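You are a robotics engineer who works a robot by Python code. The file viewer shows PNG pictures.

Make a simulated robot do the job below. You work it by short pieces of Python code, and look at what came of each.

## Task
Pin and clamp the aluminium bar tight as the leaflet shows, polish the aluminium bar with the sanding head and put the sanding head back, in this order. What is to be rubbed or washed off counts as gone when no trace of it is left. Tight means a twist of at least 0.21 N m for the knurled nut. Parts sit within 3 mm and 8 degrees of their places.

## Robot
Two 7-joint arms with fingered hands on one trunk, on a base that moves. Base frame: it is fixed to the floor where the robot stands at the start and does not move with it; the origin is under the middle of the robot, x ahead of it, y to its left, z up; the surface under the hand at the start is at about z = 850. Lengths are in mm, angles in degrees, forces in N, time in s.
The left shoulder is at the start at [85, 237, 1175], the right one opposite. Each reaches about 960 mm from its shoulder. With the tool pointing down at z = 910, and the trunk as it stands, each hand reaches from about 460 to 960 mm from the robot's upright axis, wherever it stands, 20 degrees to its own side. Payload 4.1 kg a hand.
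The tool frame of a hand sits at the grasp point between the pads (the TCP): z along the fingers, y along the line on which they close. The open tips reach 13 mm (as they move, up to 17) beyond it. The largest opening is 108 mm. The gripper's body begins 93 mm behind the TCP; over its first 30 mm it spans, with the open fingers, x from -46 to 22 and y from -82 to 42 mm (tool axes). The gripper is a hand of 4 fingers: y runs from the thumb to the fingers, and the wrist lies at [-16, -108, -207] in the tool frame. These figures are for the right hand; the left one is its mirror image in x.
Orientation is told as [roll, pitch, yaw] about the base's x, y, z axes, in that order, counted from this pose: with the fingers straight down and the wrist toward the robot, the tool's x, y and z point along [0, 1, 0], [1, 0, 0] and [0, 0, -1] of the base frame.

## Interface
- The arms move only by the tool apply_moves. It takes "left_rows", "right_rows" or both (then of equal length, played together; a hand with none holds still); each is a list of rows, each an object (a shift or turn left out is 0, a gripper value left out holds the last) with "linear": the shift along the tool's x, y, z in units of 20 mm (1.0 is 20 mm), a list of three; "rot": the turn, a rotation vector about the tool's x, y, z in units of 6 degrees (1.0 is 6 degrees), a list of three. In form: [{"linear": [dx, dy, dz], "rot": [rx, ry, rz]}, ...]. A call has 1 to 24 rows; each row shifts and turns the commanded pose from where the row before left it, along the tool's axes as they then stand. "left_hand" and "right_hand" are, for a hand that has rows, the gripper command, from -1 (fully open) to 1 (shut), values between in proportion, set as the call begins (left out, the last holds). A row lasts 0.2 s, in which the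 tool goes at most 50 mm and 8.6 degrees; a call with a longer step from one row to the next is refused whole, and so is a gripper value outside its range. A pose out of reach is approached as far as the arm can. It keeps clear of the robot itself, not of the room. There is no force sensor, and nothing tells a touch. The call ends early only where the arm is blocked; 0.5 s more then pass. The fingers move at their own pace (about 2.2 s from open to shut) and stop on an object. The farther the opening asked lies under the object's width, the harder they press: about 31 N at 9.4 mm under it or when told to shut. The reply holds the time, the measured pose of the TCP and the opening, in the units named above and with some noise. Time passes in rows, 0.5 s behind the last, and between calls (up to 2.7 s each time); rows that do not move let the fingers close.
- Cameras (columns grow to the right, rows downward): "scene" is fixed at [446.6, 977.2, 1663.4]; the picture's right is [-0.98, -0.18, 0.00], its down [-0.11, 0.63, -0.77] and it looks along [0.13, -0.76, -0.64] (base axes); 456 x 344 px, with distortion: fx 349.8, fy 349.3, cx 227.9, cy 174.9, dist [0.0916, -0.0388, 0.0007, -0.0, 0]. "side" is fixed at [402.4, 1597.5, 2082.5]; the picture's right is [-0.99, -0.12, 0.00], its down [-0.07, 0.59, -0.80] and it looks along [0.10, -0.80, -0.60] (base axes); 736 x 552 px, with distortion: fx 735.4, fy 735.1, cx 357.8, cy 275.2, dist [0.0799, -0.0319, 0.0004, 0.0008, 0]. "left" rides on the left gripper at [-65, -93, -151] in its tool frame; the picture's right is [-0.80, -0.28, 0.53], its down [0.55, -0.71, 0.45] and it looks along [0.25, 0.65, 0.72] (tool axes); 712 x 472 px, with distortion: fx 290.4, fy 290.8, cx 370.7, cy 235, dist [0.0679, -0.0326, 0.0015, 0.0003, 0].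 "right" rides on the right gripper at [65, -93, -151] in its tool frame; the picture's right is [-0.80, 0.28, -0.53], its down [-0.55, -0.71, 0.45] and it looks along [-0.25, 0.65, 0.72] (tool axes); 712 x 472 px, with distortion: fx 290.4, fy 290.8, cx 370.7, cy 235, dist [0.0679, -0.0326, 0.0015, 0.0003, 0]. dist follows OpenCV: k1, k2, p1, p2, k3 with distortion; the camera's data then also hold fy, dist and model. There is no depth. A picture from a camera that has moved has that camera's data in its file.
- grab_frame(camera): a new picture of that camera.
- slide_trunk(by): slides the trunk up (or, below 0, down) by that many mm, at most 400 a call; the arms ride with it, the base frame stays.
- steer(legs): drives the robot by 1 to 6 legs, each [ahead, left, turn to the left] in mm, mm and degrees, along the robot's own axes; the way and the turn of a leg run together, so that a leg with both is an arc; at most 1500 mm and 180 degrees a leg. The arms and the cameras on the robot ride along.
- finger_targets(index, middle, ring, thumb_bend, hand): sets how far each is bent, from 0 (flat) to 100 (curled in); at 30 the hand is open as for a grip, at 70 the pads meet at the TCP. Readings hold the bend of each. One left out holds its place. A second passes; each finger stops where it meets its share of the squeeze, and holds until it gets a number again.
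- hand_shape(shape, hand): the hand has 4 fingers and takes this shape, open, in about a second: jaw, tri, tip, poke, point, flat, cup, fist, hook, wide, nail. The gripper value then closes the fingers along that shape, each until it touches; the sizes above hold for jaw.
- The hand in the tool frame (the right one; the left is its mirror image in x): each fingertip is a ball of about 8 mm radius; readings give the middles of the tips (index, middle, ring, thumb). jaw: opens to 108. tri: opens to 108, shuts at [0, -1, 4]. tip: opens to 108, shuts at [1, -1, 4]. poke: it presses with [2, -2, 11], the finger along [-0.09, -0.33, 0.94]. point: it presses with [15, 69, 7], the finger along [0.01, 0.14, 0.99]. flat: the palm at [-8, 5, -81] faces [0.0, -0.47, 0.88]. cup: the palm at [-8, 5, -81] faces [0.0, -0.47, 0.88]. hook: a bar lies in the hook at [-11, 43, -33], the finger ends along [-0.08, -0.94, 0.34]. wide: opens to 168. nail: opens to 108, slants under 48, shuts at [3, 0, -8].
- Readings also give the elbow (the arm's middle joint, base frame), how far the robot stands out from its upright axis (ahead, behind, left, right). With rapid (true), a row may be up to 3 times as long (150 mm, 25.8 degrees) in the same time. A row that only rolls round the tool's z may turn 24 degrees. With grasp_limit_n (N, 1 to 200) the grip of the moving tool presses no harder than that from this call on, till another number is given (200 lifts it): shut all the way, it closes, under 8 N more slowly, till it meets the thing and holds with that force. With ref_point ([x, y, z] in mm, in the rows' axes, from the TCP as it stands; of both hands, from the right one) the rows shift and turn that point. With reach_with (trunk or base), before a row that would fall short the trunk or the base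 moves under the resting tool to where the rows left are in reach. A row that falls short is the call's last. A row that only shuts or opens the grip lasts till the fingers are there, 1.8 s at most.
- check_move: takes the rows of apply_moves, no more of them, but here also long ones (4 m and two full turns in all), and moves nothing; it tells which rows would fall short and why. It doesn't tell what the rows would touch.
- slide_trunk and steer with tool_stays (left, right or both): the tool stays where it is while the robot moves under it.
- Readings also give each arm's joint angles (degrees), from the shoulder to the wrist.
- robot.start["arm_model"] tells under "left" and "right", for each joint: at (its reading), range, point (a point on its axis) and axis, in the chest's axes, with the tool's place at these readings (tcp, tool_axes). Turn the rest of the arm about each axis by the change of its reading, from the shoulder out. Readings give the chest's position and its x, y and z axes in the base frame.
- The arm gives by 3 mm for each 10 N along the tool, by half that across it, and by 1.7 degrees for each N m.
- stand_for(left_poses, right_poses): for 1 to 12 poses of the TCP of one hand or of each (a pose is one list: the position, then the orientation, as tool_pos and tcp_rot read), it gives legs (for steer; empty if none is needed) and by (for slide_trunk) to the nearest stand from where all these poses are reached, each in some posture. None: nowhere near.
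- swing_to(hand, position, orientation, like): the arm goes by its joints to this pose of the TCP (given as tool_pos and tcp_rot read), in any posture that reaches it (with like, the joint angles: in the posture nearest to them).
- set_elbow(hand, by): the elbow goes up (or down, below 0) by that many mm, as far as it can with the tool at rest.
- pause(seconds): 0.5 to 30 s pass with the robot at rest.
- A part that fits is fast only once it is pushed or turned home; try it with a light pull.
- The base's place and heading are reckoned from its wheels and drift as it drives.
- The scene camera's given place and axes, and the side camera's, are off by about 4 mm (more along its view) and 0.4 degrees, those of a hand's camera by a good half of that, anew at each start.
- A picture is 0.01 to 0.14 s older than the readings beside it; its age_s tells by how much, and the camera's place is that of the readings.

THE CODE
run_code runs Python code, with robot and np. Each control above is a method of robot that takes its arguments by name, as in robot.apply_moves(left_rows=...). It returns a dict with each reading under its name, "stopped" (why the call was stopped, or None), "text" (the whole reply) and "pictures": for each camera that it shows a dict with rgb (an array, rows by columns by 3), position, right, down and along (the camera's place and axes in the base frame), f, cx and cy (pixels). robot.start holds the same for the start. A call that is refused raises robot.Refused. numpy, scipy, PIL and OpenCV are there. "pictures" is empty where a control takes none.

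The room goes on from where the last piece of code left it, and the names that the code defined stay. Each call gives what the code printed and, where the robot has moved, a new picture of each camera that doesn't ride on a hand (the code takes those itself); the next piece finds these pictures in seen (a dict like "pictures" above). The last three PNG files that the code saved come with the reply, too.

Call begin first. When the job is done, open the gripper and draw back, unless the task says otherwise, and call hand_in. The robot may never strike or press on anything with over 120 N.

Request:
begin()

```text
The code runs in /workdir/runs/start0.
time_s: 0.0
left_tool_pos: [530.9, 416.9, 1203.7]
left_tcp_rot: [-0.1, 0.1, 0.0]
left_gripper_width: 107.8
left_shape: jaw
left_bend: [30.0, 30.0, 30.0, 30.0]
left_fingertips: [[-9.1, 61.4, 4.4], [10.2, 62.1, 4.0], [28.1, 62.5, 0.3], [6.7, -61.0, 2.1]]
left_joint angles: [44.7, 91.7, -6.7, 124.3, 88.2, -90.6, 46.6]
left_elbow: [184.0, 605.5, 1235.3]
right_tool_pos: [636.5, -179.8, 1206.3]
right_tcp_rot: [0.0, 0.1, 0.0]
right_gripper_width: 108.0
right_shape: jaw
right_bend: [30.0, 30.0, 30.0, 30.0]
right_fingertips: [[9.7, 60.2, 4.0], [-9.8, 61.3, 3.8], [-28.2, 61.5, -0.4], [-7.3, -61.1, 1.8]]
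right_joint angles: [87.4, 59.7, -43.4, 93.4, -107.8, 97.8, -132.6]
right_elbow: [390.5, -464.7, 1268.1]
trunk travel left (down, up): [-675.0, 265.0]
robot x, y, heading: [-2.2, 0.6, -0.1]
stands out: [720.0, 289.0, 678.0, 543.0]
chest position: [3.2, 1.1, 1168.7]
chest axes: [[1.0, 0.0, -0.0037], [0.0, 1.0, -0.0008], [0.0037, 0.0008, 1.0]]
at 0 s; pictures: scene, side
```

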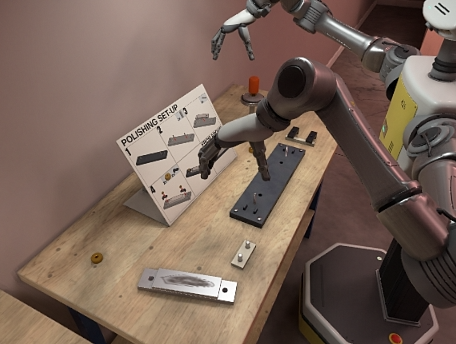

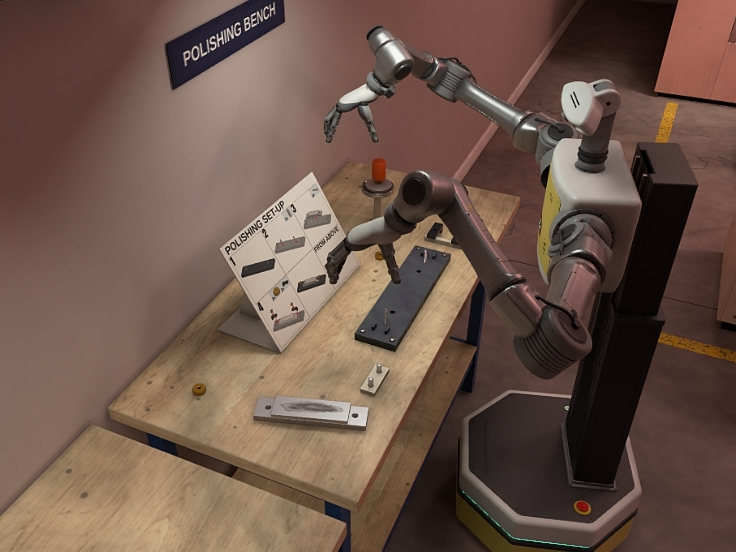

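```python
from PIL import Image
import cv2, json
def save(p,name,scale=1,crop=None):
    im=p['rgb'] if isinstance(p,dict) else p
    if crop: im=im[crop[1]:crop[3],crop[0]:crop[2]]
    if scale!=1: im=cv2.resize(im,None,fx=scale,fy=scale,interpolation=cv2.INTER_CUBIC)
    Image.fromarray(im).save(name)
r=robot.grab_frame(camera='left'); print(r.keys()); print(r['text'])
L=r['pictures']['left']; print({k:v for k,v in L.items() if k!='rgb'})
R=robot.grab_frame(camera='right')['pictures']['right']
save(L,'l.png',2); save(R,'r.png',2)
print(robot.start.keys()); print(robot.start['arm_model'])
```

```text
dict_keys(['stopped', 'text', 'taken', 'pictures'])
taken
{'position': array([ 437.8,  350.6, 1355.9]), 'right': array([-0.2838, -0.7993, -0.5297]), 'down': array([-0.7065,  0.5478, -0.4482]), 'along': array([ 0.6484,  0.247 , -0.7201]), 'f': 290.4, 'cx': 370.7, 'cy': 235.0, 'fy': 290.8, 'dist': array([ 0.0679, -0.0326,  0.0015,  0.0003,  0.    ]), 'model': 'radial', 'age_s': 0.118}
dict_keys(['stopped', 'text', 'time_s', 'left_tool_pos', 'left_tcp_rot', 'left_gripper_width', 'left_shape', 'left_bend', 'left_fingertips', 'left_joint angles', 'left_elbow', 'right_tool_pos', 'right_tcp_rot', 'right_gripper_width', 'right_shape', 'right_bend', 'right_fingertips', 'right_joint angles', 'right_elbow', 'trunk travel left (down, up)', 'robot x, y, heading', 'stands out', 'chest position', 'chest axes', 'pictures', 'arm_model'])
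{'left': {'at': [44.67, 91.65, -6.69, 124.28, 88.17, -90.55, 46.56], 'range': [[-66.0, 170.0], [-23.0, 147.0], [-147.0, 147.0], [2.0, 144.0], [-164.0, 164.0], [-115.0, 115.0], [-172.0, 172.0]], 'point': [[65.6, 164.7, 0.7], [80.9, 236.4, 6.8], [102.5, 348.6, 18.8], [177.6, 603.6, 65.2], [253.5, 548.6, 123.1], [412.6, 430.4, 247.0], [446.0, 430.5, 203.3]], 'axis': [[0.0011, -0.9551, -0.2963], [0.7086, -0.2083, 0.6742], [-0.1879, -0.9766, -0.1043], [0.5929, -0.0282, -0.8048], [-0.5412, 0.7261, -0.4242], [-0.577, -0.6876, -0.4408], [-0.6065, -0.0008, 0.7951]], 'slides': [False, False, False, False, False, False, False], 'tcp': [522.1, 414.4, 40.7], 'tool_axes': [[-0.0004, 1.0, 0.0007], [1.0, 0.0004, 0.0058], [0.0058, 0.0007, -1.0]]}, 'right': {'at': [87.43, 59.67, -43.39, 93.35, -107.82, 97.81, -132.59], 'range': [[-66.0, 170.0], [-23.0, 147.0], [-147.0, 147.0], [2.0, 144.0], [-164.0, 164.0], [-115.0, 115.0], [-172.0, 172.0]], 'point': [[65.6, -166.6, 0.4], [87.3, -234.1, 20.3], [171.8, -309.3, 39.8], [384.7, -463.1, 102.0], [456.4, -405.4, 162.8], [519.3, -197.7, 249.5], [552.6, -197.6, 205.8]], 'axis': [[-0.0011, -0.9556, 0.2947], [-0.0413, -0.2944, -0.9548], [0.7361, -0.6551, 0.1702], [-0.4626, -0.3034, 0.833], [0.4502, 0.7291, 0.5155], [-0.5856, 0.6769, -0.446], [0.6067, 0.0011, -0.7949]], 'slides': [False, False, False, False, False, False, False], 'tcp': [628.8, -181.2, 43.2], 'tool_axes': [[-0.0004, 1.0, 0.0011], [1.0, 0.0004, 0.0061], [0.0061, 0.0011, -1.0]]}}
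at 0 s; pictures: l.png, r.png
```

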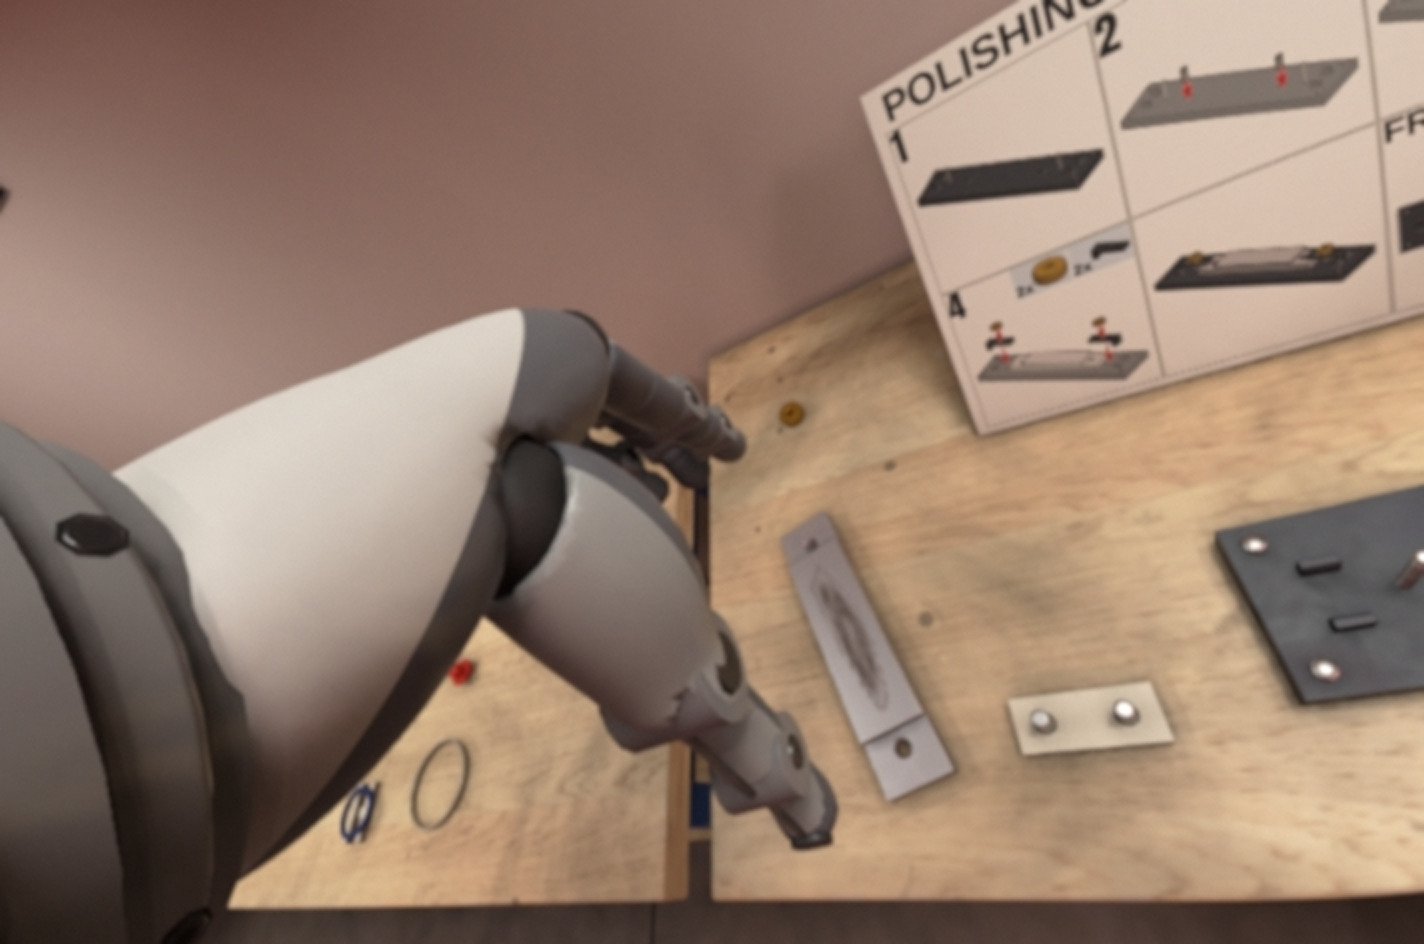

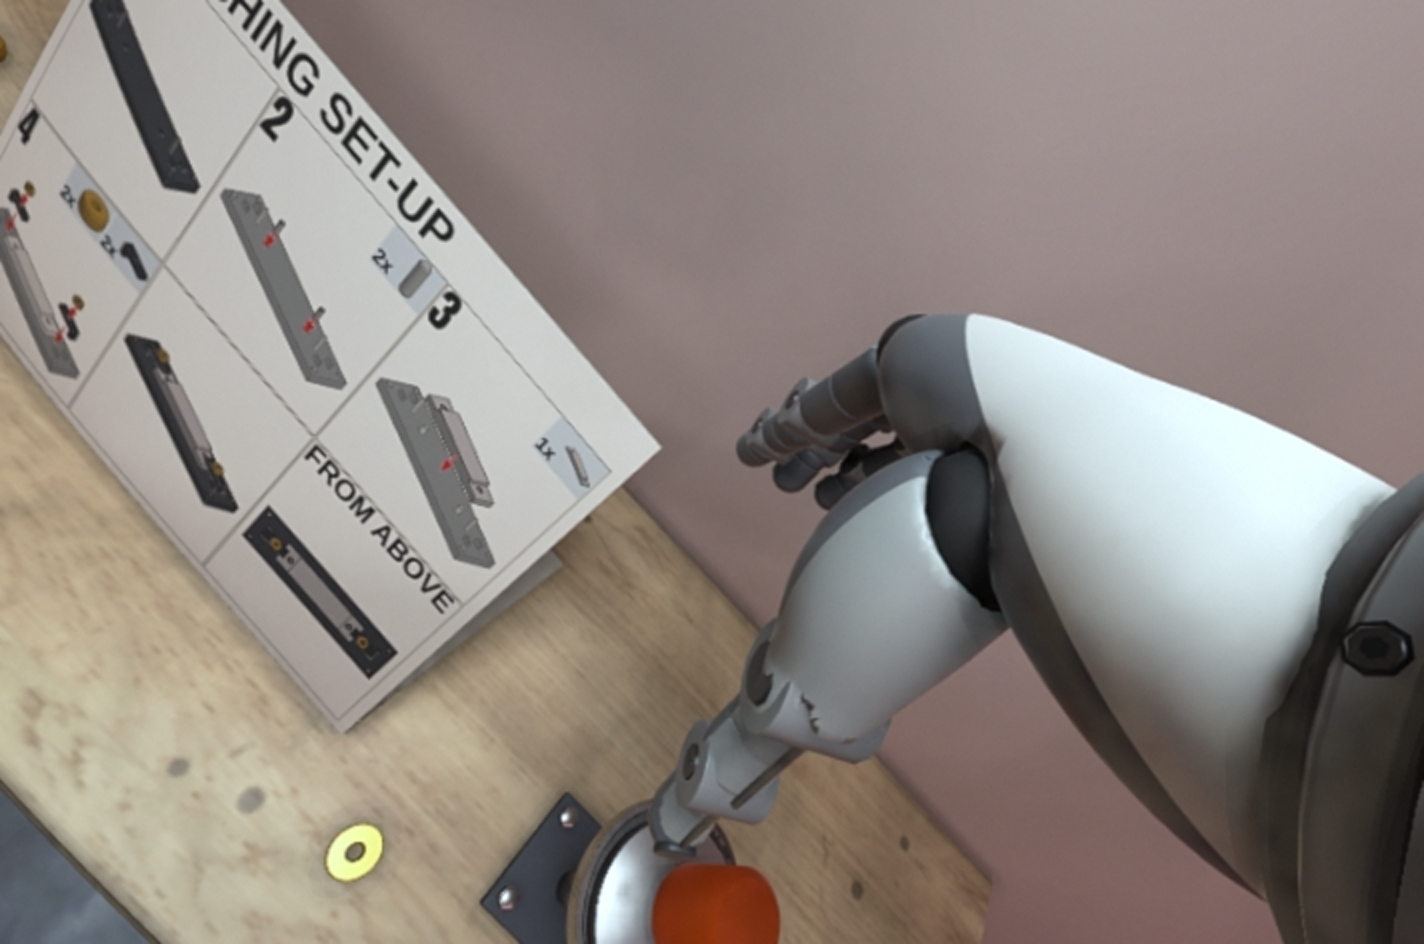

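```python
from scipy.spatial.transform import Rotation as Rot
np.set_printoptions(precision=1,suppress=True,linewidth=160)
R0=np.array([[0,1,0],[1,0,0],[0,0,-1.]]).T
def rpy2R(r): return Rot.from_euler('xyz',r,degrees=True).as_matrix()@R0
def R2rpy(Rm): return Rot.from_matrix(Rm@R0.T).as_euler('xyz',degrees=True)
def Kof(p): return np.array([[p['f'],0,p['cx']],[0,p.get('fy',p['f']),p['cy']],[0,0,1.]])
def camR(p):
    M=np.array([p['right'],p['down'],p['along']],float)
    u,s,v=np.linalg.svd(M); return u@v
def ray(p,u,v):
    n=cv2.undistortPointsIter(np.array([[[u,v]]],float),Kof(p),np.array(p['dist'],float),None,None,(3,50,1e-9))[0,0]
    d=camR(p).T@np.array([n[0],n[1],1]); return np.array(p['position'],float),d/np.linalg.norm(d)
def onz(p,u,v,z):
    o,d=ray(p,u,v); return o+d*(z-o[2])/d[2]
def proj(p,X):
    X=np.atleast_2d(np.array(X,float)); Xc=(X-np.array(p['position']))@camR(p).T
    uv,_=cv2.projectPoints(Xc,np.zeros(3),np.zeros(3),Kof(p),np.array(p['dist'],float)); return uv[:,0].squeeze()
def tri(obs):
    A=np.zeros((3,3));b=np.zeros(3);rs=[]
    for p,u,v in obs:
        o,d=ray(p,u,v);M=np.eye(3)-np.outer(d,d);A+=M;b+=M@o;rs.append((o,d))
    X=np.linalg.solve(A,b)
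    return X,[round(float(np.linalg.norm(np.cross(X-o,d))),1) for o,d in rs]
def ortho(p,x0,x1,y0,y1,z,s=2,grid=20):
    # top view: up = +x, left=+y
    xs=np.arange(x1,x0,-1/s); ys=np.arange(y1,y0,-1/s)
    X,Y=np.meshgrid(xs,ys,indexing='ij')
    P=np.stack([X.ravel(),Y.ravel(),np.full(X.size,z)],1)
    Xc=(P-np.array(p['position']))@camR(p).T
    a=Xc[:,0]/Xc[:,2];b=Xc[:,1]/Xc[:,2];r2=a*a+b*b;k1,k2,p1,p2,k3=p['dist']
    f=1+k1*r2+k2*r2**2
    u=(a*f+2*p1*a*b+p2*(r2+2*a*a))*p['f']+p['cx'];v=(b*f+p1*(r2+2*b*b)+2*p2*a*b)*p['fy']+p['cy']
    bad=(Xc[:,2]<=0)|(r2>2.6);u[bad]=-10;v[bad]=-10
    im=cv2.remap(p['rgb'],u.reshape(X.shape).astype('f4'),v.reshape(X.shape).astype('f4'),cv2.INTER_CUBIC)
    if grid:
        for x in np.arange(np.ceil(x0/grid)*grid,x1,grid):
            r=int(round((x1-x)*s)); cv2.line(im,(0,r),(8,r),(0,255,255),1); cv2.putText(im,str(int(x)),(10,r+4),0,.38,(0,255,255),1)
            for y in np.arange(np.ceil(y0/grid)*grid,y1,grid):
                c=int(round((y1-y)*s)); cv2.circle(im,(c,r),1,(0,255,255),-1)
        for y in np.arange(np.ceil(y0/grid)*grid,y1,grid):
            c=int(round((y1-y)*s)); cv2.line(im,(c,0),(c,8),(0,255,255),1); cv2.putText(im,str(int(y)),(c-12,20),0,.38,(0,255,255),1)
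    return im
S0=robot.start['pictures']
L0,R0p=L,R
save(S0['side'],'a.png',4,(180,130,500,450))
save(S0['scene'],'b.png',4,(60,60,350,320))
save(ortho(S0['side'],300,950,-500,700,850,1,50),'c.png')
```

```text
at 0 s; pictures: a.png, b.png, c.png
```

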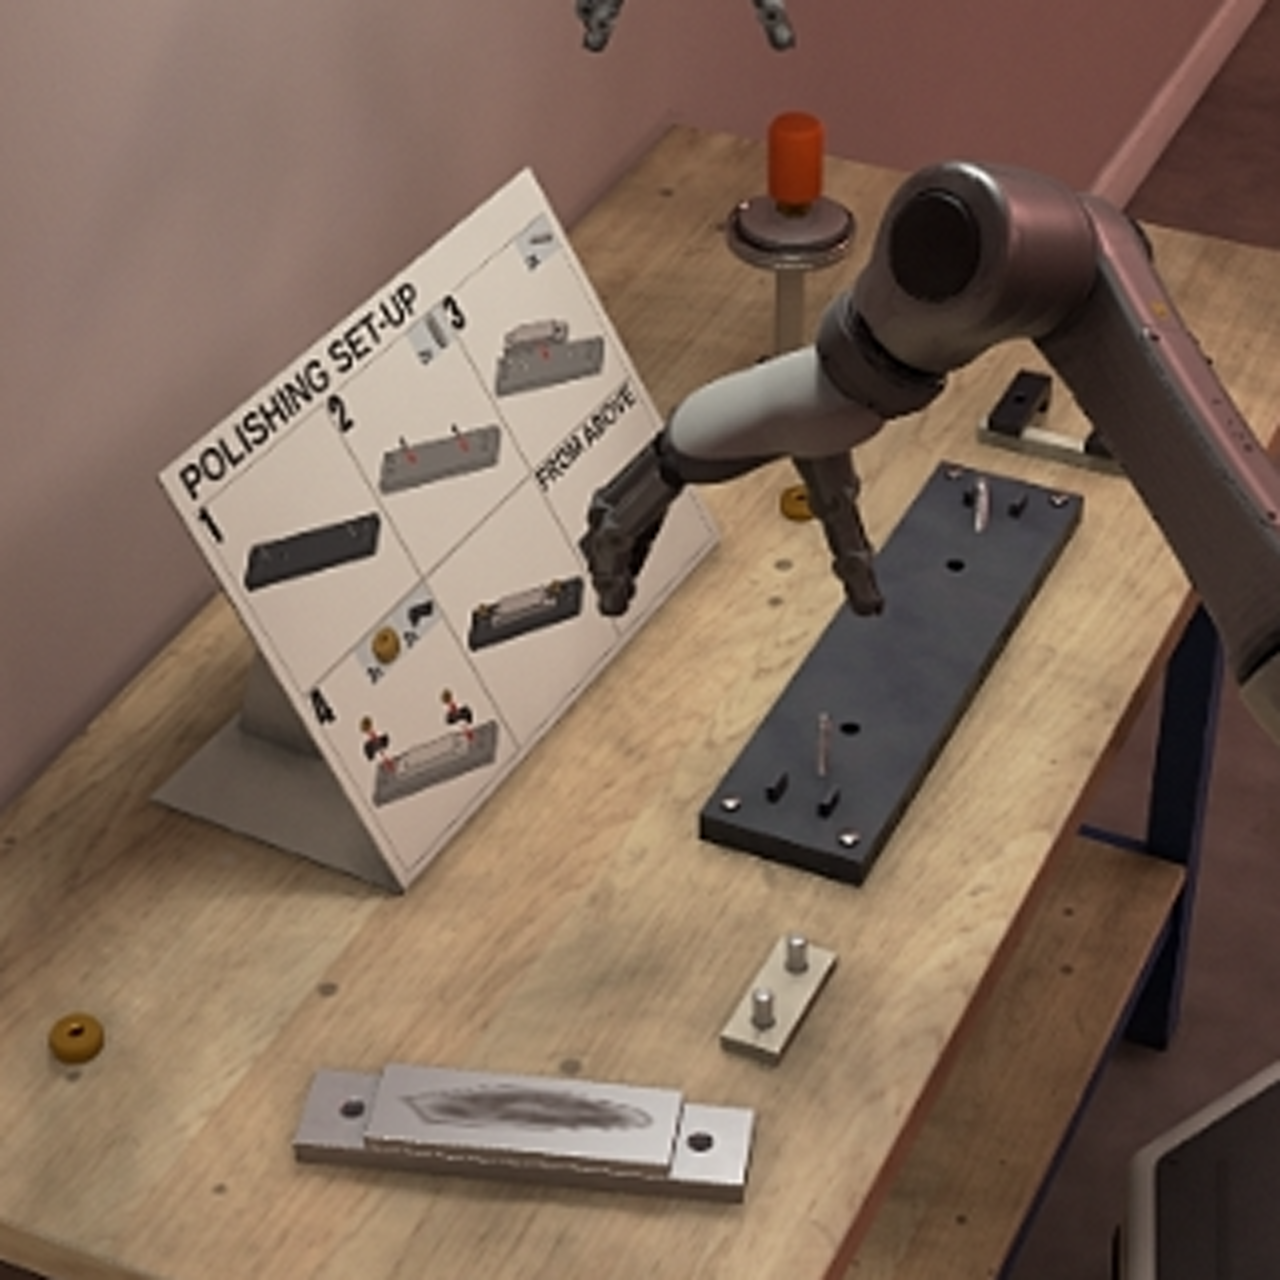

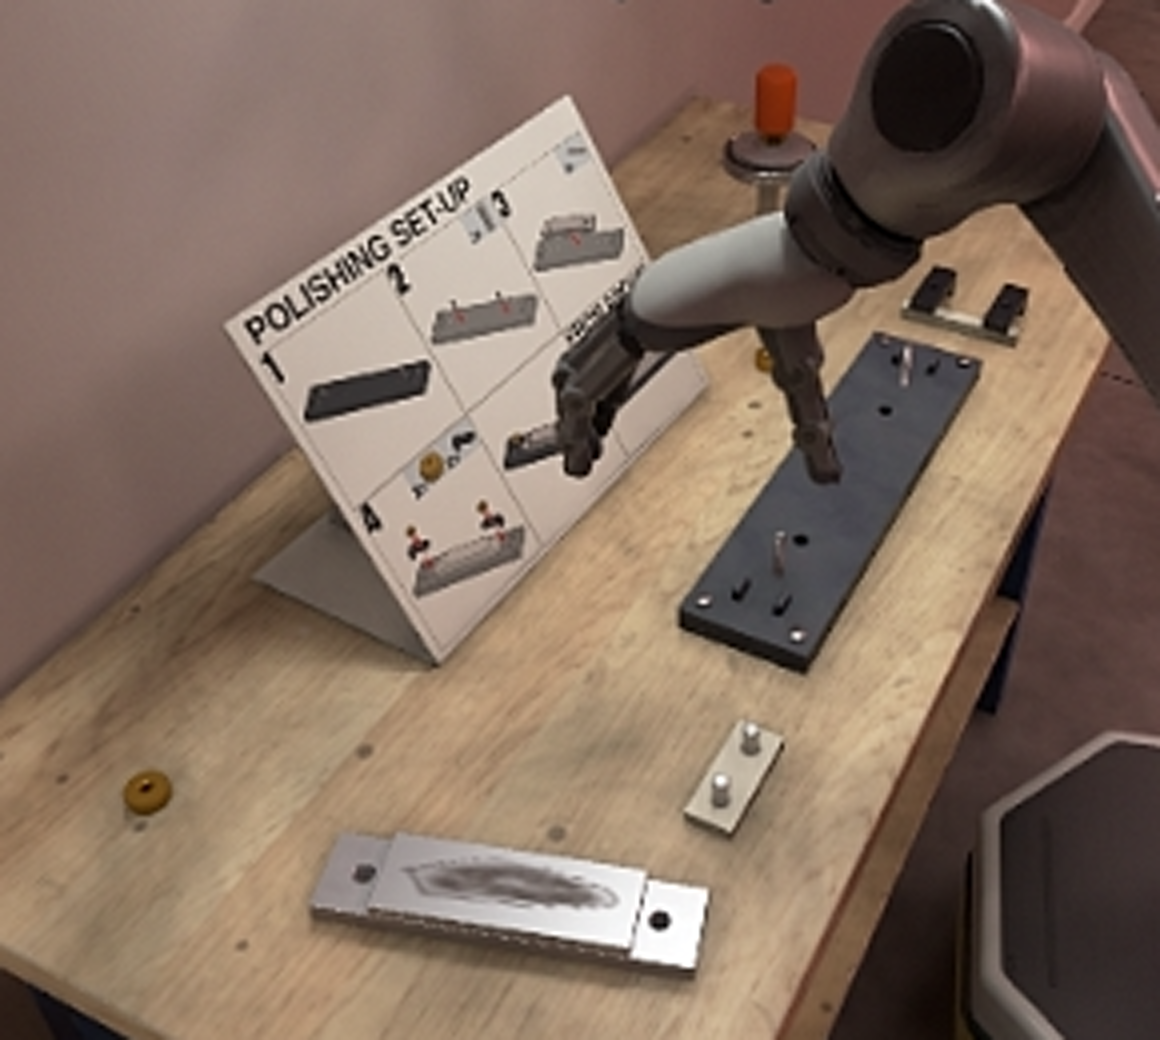

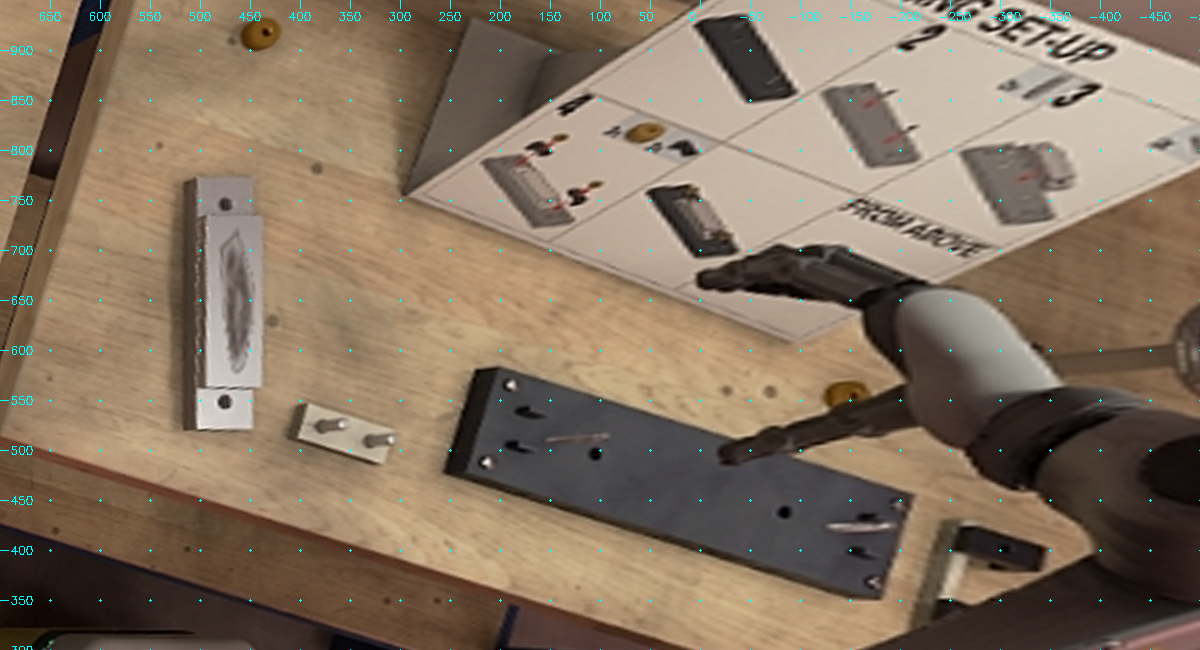

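```python
sd,sc=S0['side'],S0['scene']
def a2(u,v): return (sd,180+(u+.5)/4-.5,130+(v+.5)/4-.5)
def b2(u,v): return (sc,60+(u+.5)/4-.5,60+(v+.5)/4-.5)
def h2(p,u,v): return (p,(u+.5)/2-.5,(v+.5)/2-.5)
print('leaf TL',tri([a2(160,474),b2(224,325),h2(L0,861,96)]))
print('leaf TR',tri([a2(527,167),b2(569,95),h2(R0p,661,447)]))
print('leaf BL',tri([a2(403,892),b2(440,664),h2(L0,980,435)]))
print('leaf BR',tri([a2(720,543),b2(709,385),h2(R0p,343,733)]))
print('head top',tri([a2(797,122),b2(777,72),h2(R0p,718,920)]))
print('nut1',tri([a2(77,1031),b2(147,787),h2(L0,792,412)]))
print('nut2',tri([a2(799,497),h2(R0p,355,852)]))
print('bar hole',tri([a2(700,1141),b2(660,919),h2(L0,904,748)]),tri([a2(352,1109),b2(365,873),h2(L0,812,545)]))
print('pin top',tri([a2(763,996),b2(720,781),h2(L0,1041,719)]),tri([a2(797,943),b2(751,731),h2(L0,1125,711)]))
print('screws',tri([a2(730,803),b2(704,600),h2(L0,1254,545)]),tri([a2(849,838),b2(797,635),h2(L0,1324,670)]))
```

```text
leaf TL (array([ 893.2,  238.2, 1113.1]), [2.5, 1.9, 4.0])
leaf TR (array([ 744. , -149.3, 1113.5]), [2.7, 3.5, 2.3])
leaf BL (array([755.7, 289.7, 847.5]), [2.4, 3.9, 4.1])
leaf BR (array([605.2, -96.7, 848.5]), [3.0, 3.6, 1.1])
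head top (array([ 571.3, -267.1, 1095.6]), [1.7, 2.2, 0.5])
nut1 (array([916.7, 436.8, 854.7]), [1.4, 2.1, 3.4])
nut2 (array([ 553.8, -144.6,  856.7]), [1.0, 1.0])
bar hole (array([546.5, 482.1, 858.7]), [1.1, 3.2, 2.3]) (array([743.8, 481.2, 858.5]), [1.1, 3.1, 3.3])
pin top (array([522.8, 380.8, 873.6]), [1.0, 2.8, 2.0]) (array([507.7, 332.9, 872. ]), [1.2, 2.8, 1.8])
screws (array([562.9, 203.9, 864.9]), [1.6, 3.5, 2.7]) (array([485.9, 227.8, 864.4]), [1.1, 3.1, 2.3])
at 0 s; pictures: none, as the robot has not moved
```

```python
ST={'r':robot.start}
CMD={}
for h in('left','right'): CMD[h]=[np.array(robot.start[h+'_tool_pos'],float),rpy2R(robot.start[h+'_tcp_rot'])]
def upd(r):
    if 'left_tool_pos' in r: ST['r']=r
    if r.get('stopped'): print('STOPPED:',r['stopped'])
    return r
def pose(h): r=ST['r']; return np.array(r[h+'_tool_pos'],float),rpy2R(r[h+'_tcp_rot'])
def sync(h=None):
    for k in ([h] if h else ['left','right']): CMD[k]=list(pose(k))
def st(h):
    r=ST['r']; print(h,'t',r['time_s'],'pos',r[h+'_tool_pos'],'rot',r[h+'_tcp_rot'],'w',r[h+'_gripper_width'],'bend',r[h+'_bend'],'| cmd',CMD[h][0],R2rpy(CMD[h][1]),'\n   q',r[h+'_joint angles'],'elb',r[h+'_elbow'])
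def mkrows(p0,Ra,wps,v=40,w=7.5):
    rows=[];p=np.array(p0,float);Rc=Ra.copy()
    for (p1,R1) in wps:
        p1=np.array(p1,float)
        rv=Rot.from_matrix(Rc.T@R1).as_rotvec(degrees=True)
        n=max(1,int(np.ceil(max(np.linalg.norm(p1-p)/v,np.linalg.norm(rv)/w)-1e-6)))
        dp=(p1-p)/n;dR=Rot.from_rotvec(rv/n,degrees=True).as_matrix()
        for i in range(n):
            rows.append({'linear':[float(x) for x in Rc.T@dp/20],'rot':[float(x) for x in rv/n/6]}); Rc=Rc@dR
        p=p1;Rc=R1
    return rows
def toR(h,r):
    if r is None: return CMD[h][1]
    r=np.array(r,float); return r if r.shape==(3,3) else rpy2R(r)
def path(h,wps,v=40,w=7.5,g=None,hold=0,**kw):
    wps=[(np.array(CMD[h][0] if p is None else p,float),toR(h,r)) for p,r in wps]
    rows=mkrows(*CMD[h],wps,v,w)+[{'linear':[0,0,0],'rot':[0,0,0]}]*hold
    for i in range(0,len(rows),24):
        a={h+'_rows':rows[i:i+24]}
        if g is not None: a[h+'_hand']=g
        r=upd(robot.apply_moves(**a,**kw))
        if r['stopped'] or 'short' in r['text']:
            print(r['text'][:300]); sync(h); return r
    CMD[h]=[wps[-1][0].copy(),wps[-1][1].copy()]
    return r
def mv(h,p=None,r=None,**kw): return path(h,[(p,r)],**kw)
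def rel(h,d,**kw): return mv(h,CMD[h][0]+np.array(d,float),None,**kw)
def chk(h,wps):
    wps=[(np.array(p,float),toR(h,r)) for p,r in wps]
    rows=mkrows(*CMD[h],wps,150,25)
    r=robot.check_move(**{h+'_rows':rows[:24]}); print(r['text']); return r
def grab(c): return robot.grab_frame(camera=c)['pictures'][c]
chk('right',[([480,-200,1206],[0,0,-17])])
chk('right',[([480,-200,1206],[0,0,-17]),([420,-130,1100],[0,15,-17])])
print(robot.stand_for(right_poses=[[470,30,900,0,0,-17],[400,-150,880,0,0,-17],[350,-260,880,0,0,-17]],left_poses=[[520,170,900,0,0,-17],[520,380,870,0,0,-17]])['text'])
```

```text
every row is in reach
right fingertips at the last pose, as now bent (base frame): [[541.0, -210.0, 1203.0], [536.0, -228.0, 1203.0], [531.0, -245.0, 1207.0], [420.0, -189.0, 1205.0]]
every row is in reach
right fingertips at the last pose, as now bent (base frame): [[478.0, -139.0, 1081.0], [474.0, -157.0, 1081.0], [469.0, -175.0, 1085.0], [361.0, -120.0, 1114.0]]
legs: [[-75.0, 0.0, 0.0]]
by: 0.0
at 0 s; pictures: scene, side
```

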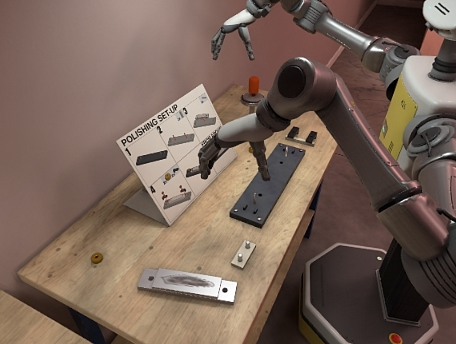

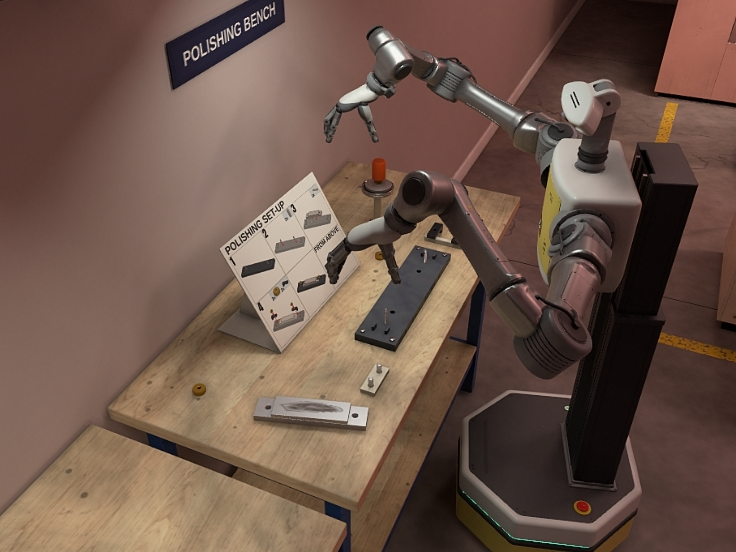

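```python
r=upd(robot.steer(legs=[[-110,0,0],[0,160,0],[0,0,-16.5]])); print(r['text']); sync()
L=grab('left');R=grab('right');save(L,'l.png',2); save(R,'r.png',2)
```

```text
time_s: 3.3
left_tool_pos: [521.2, 406.3, 1203.3]
left_tcp_rot: [0.0, 0.2, -16.7]
left_gripper_width: 107.8
left_shape: jaw
left_bend: [30.0, 30.0, 30.0, 30.0]
left_fingertips: [[-9.1, 61.4, 4.4], [10.2, 62.1, 4.0], [28.1, 62.5, 0.3], [6.7, -61.0, 2.1]]
left_joint angles: [44.8, 91.6, -6.8, 124.3, 88.2, -90.6, 46.6]
left_elbow: [241.3, 685.2, 1230.1]
right_tool_pos: [450.7, -195.0, 1207.7]
right_tcp_rot: [-0.1, 0.1, -16.7]
right_gripper_width: 108.0
right_shape: jaw
right_bend: [30.0, 30.0, 30.0, 30.0]
right_fingertips: [[9.7, 60.2, 4.0], [-9.8, 61.3, 3.8], [-28.2, 61.5, -0.4], [-7.3, -61.1, 1.8]]
right_joint angles: [87.5, 59.7, -43.4, 93.4, -107.8, 97.9, -132.6]
right_elbow: [131.7, -395.7, 1268.5]
trunk travel left (down, up): [-675.0, 265.0]
robot x, y, heading: [-109.3, 158.2, -16.8]
stands out: [719.0, 289.0, 679.0, 542.0]
chest position: [-102.8, 161.1, 1167.9]
chest axes: [[0.9574, -0.2886, -0.0036], [0.2886, 0.9575, -0.0016], [0.0039, 0.0005, 1.0]]
at 3 s; pictures: scene, side, l.png, r.png
```

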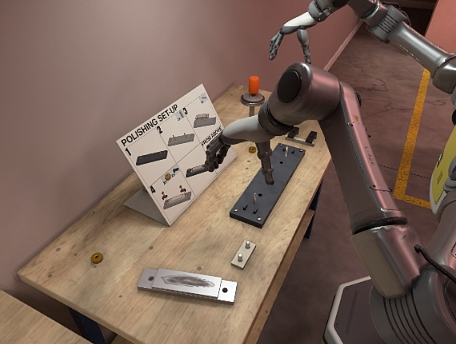

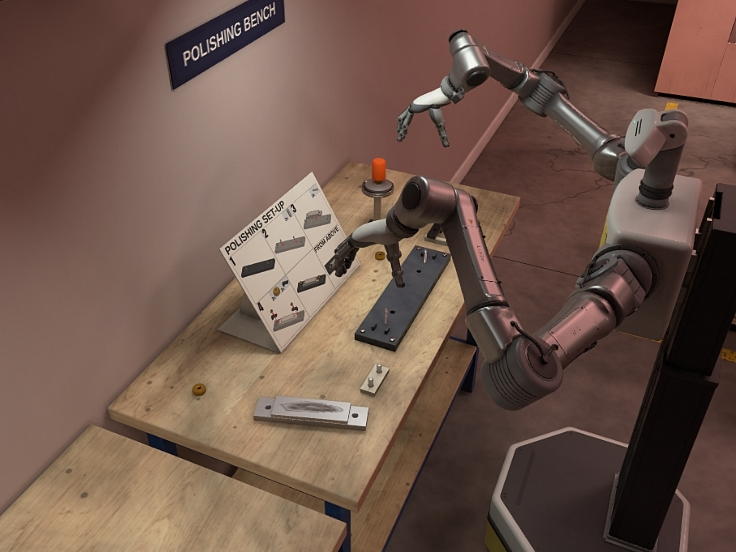

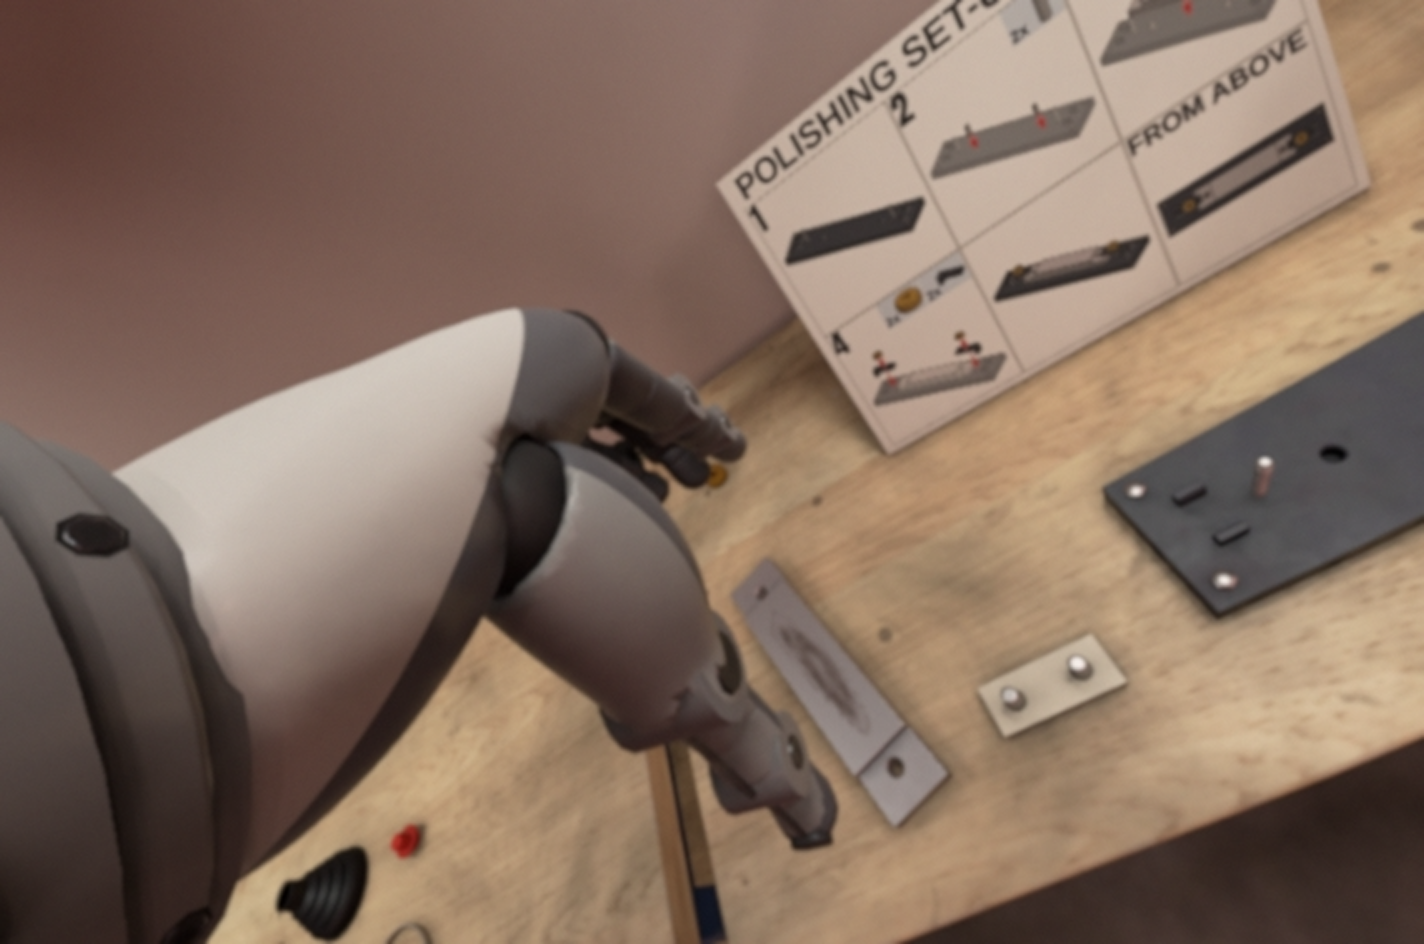

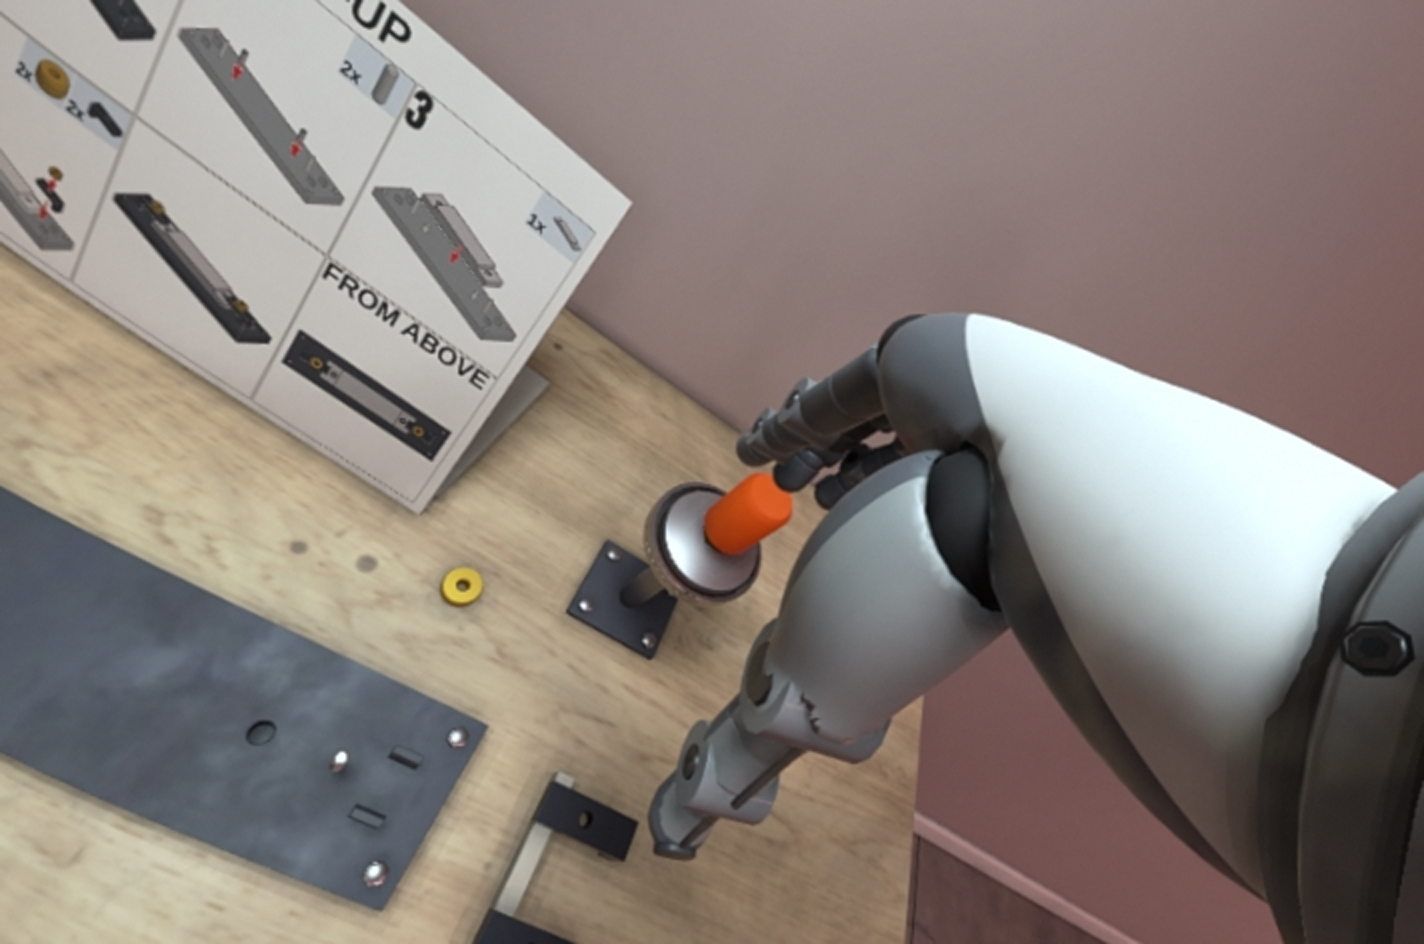

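```python
V={}
V['r0']=R;V['l0']=L
mv('right',[450,-120,1180],[0,0,-17])
mv('right',[540,-40,1060],[0,-15,-17]); st('right')
V['r1']=grab('right');save(V['r1'],'a.png',2)
mv('right',[440,-100,1010],[0,10,-17]); st('right')
V['r2']=grab('right');save(V['r2'],'b.png',2)
mv('right',[390,-250,1000],[0,10,-17]); st('right')
V['r3']=grab('right');save(V['r3'],'c.png',2)
```

```text
right t 7.1 pos [540.5, -40.6, 1060.7] rot [0.0, -14.8, -17.2] w 108.0 bend [30.0, 30.0, 30.0, 30.0] | cmd [ 540.  -40. 1060.] [ -0. -15. -17.] 
   q [84.8, 38.9, -57.9, 99.7, -136.4, 89.7, -107.6] elb [232.5, -308.6, 1202.2]
right t 8.4 pos [438.4, -102.5, 1008.8] rot [0.2, 10.0, -17.0] w 108.0 bend [30.0, 30.0, 30.0, 30.0] | cmd [ 440. -100. 1010.] [ -0.  10. -17.] 
   q [75.2, 48.1, -52.7, 102.2, -115.2, 93.9, -116.1] elb [177.9, -368.8, 1172.5]
right t 10.1 pos [388.5, -251.7, 1000.9] rot [0.1, 10.1, -17.0] w 108.0 bend [30.0, 30.0, 30.0, 30.0] | cmd [ 390. -250. 1000.] [ -0.  10. -17.] 
   q [64.6, 69.1, -48.3, 105.6, -108.5, 83.4, -130.9] elb [53.2, -447.1, 1180.2]
at 10 s; pictures: scene, side, a.png, b.png, c.png
```

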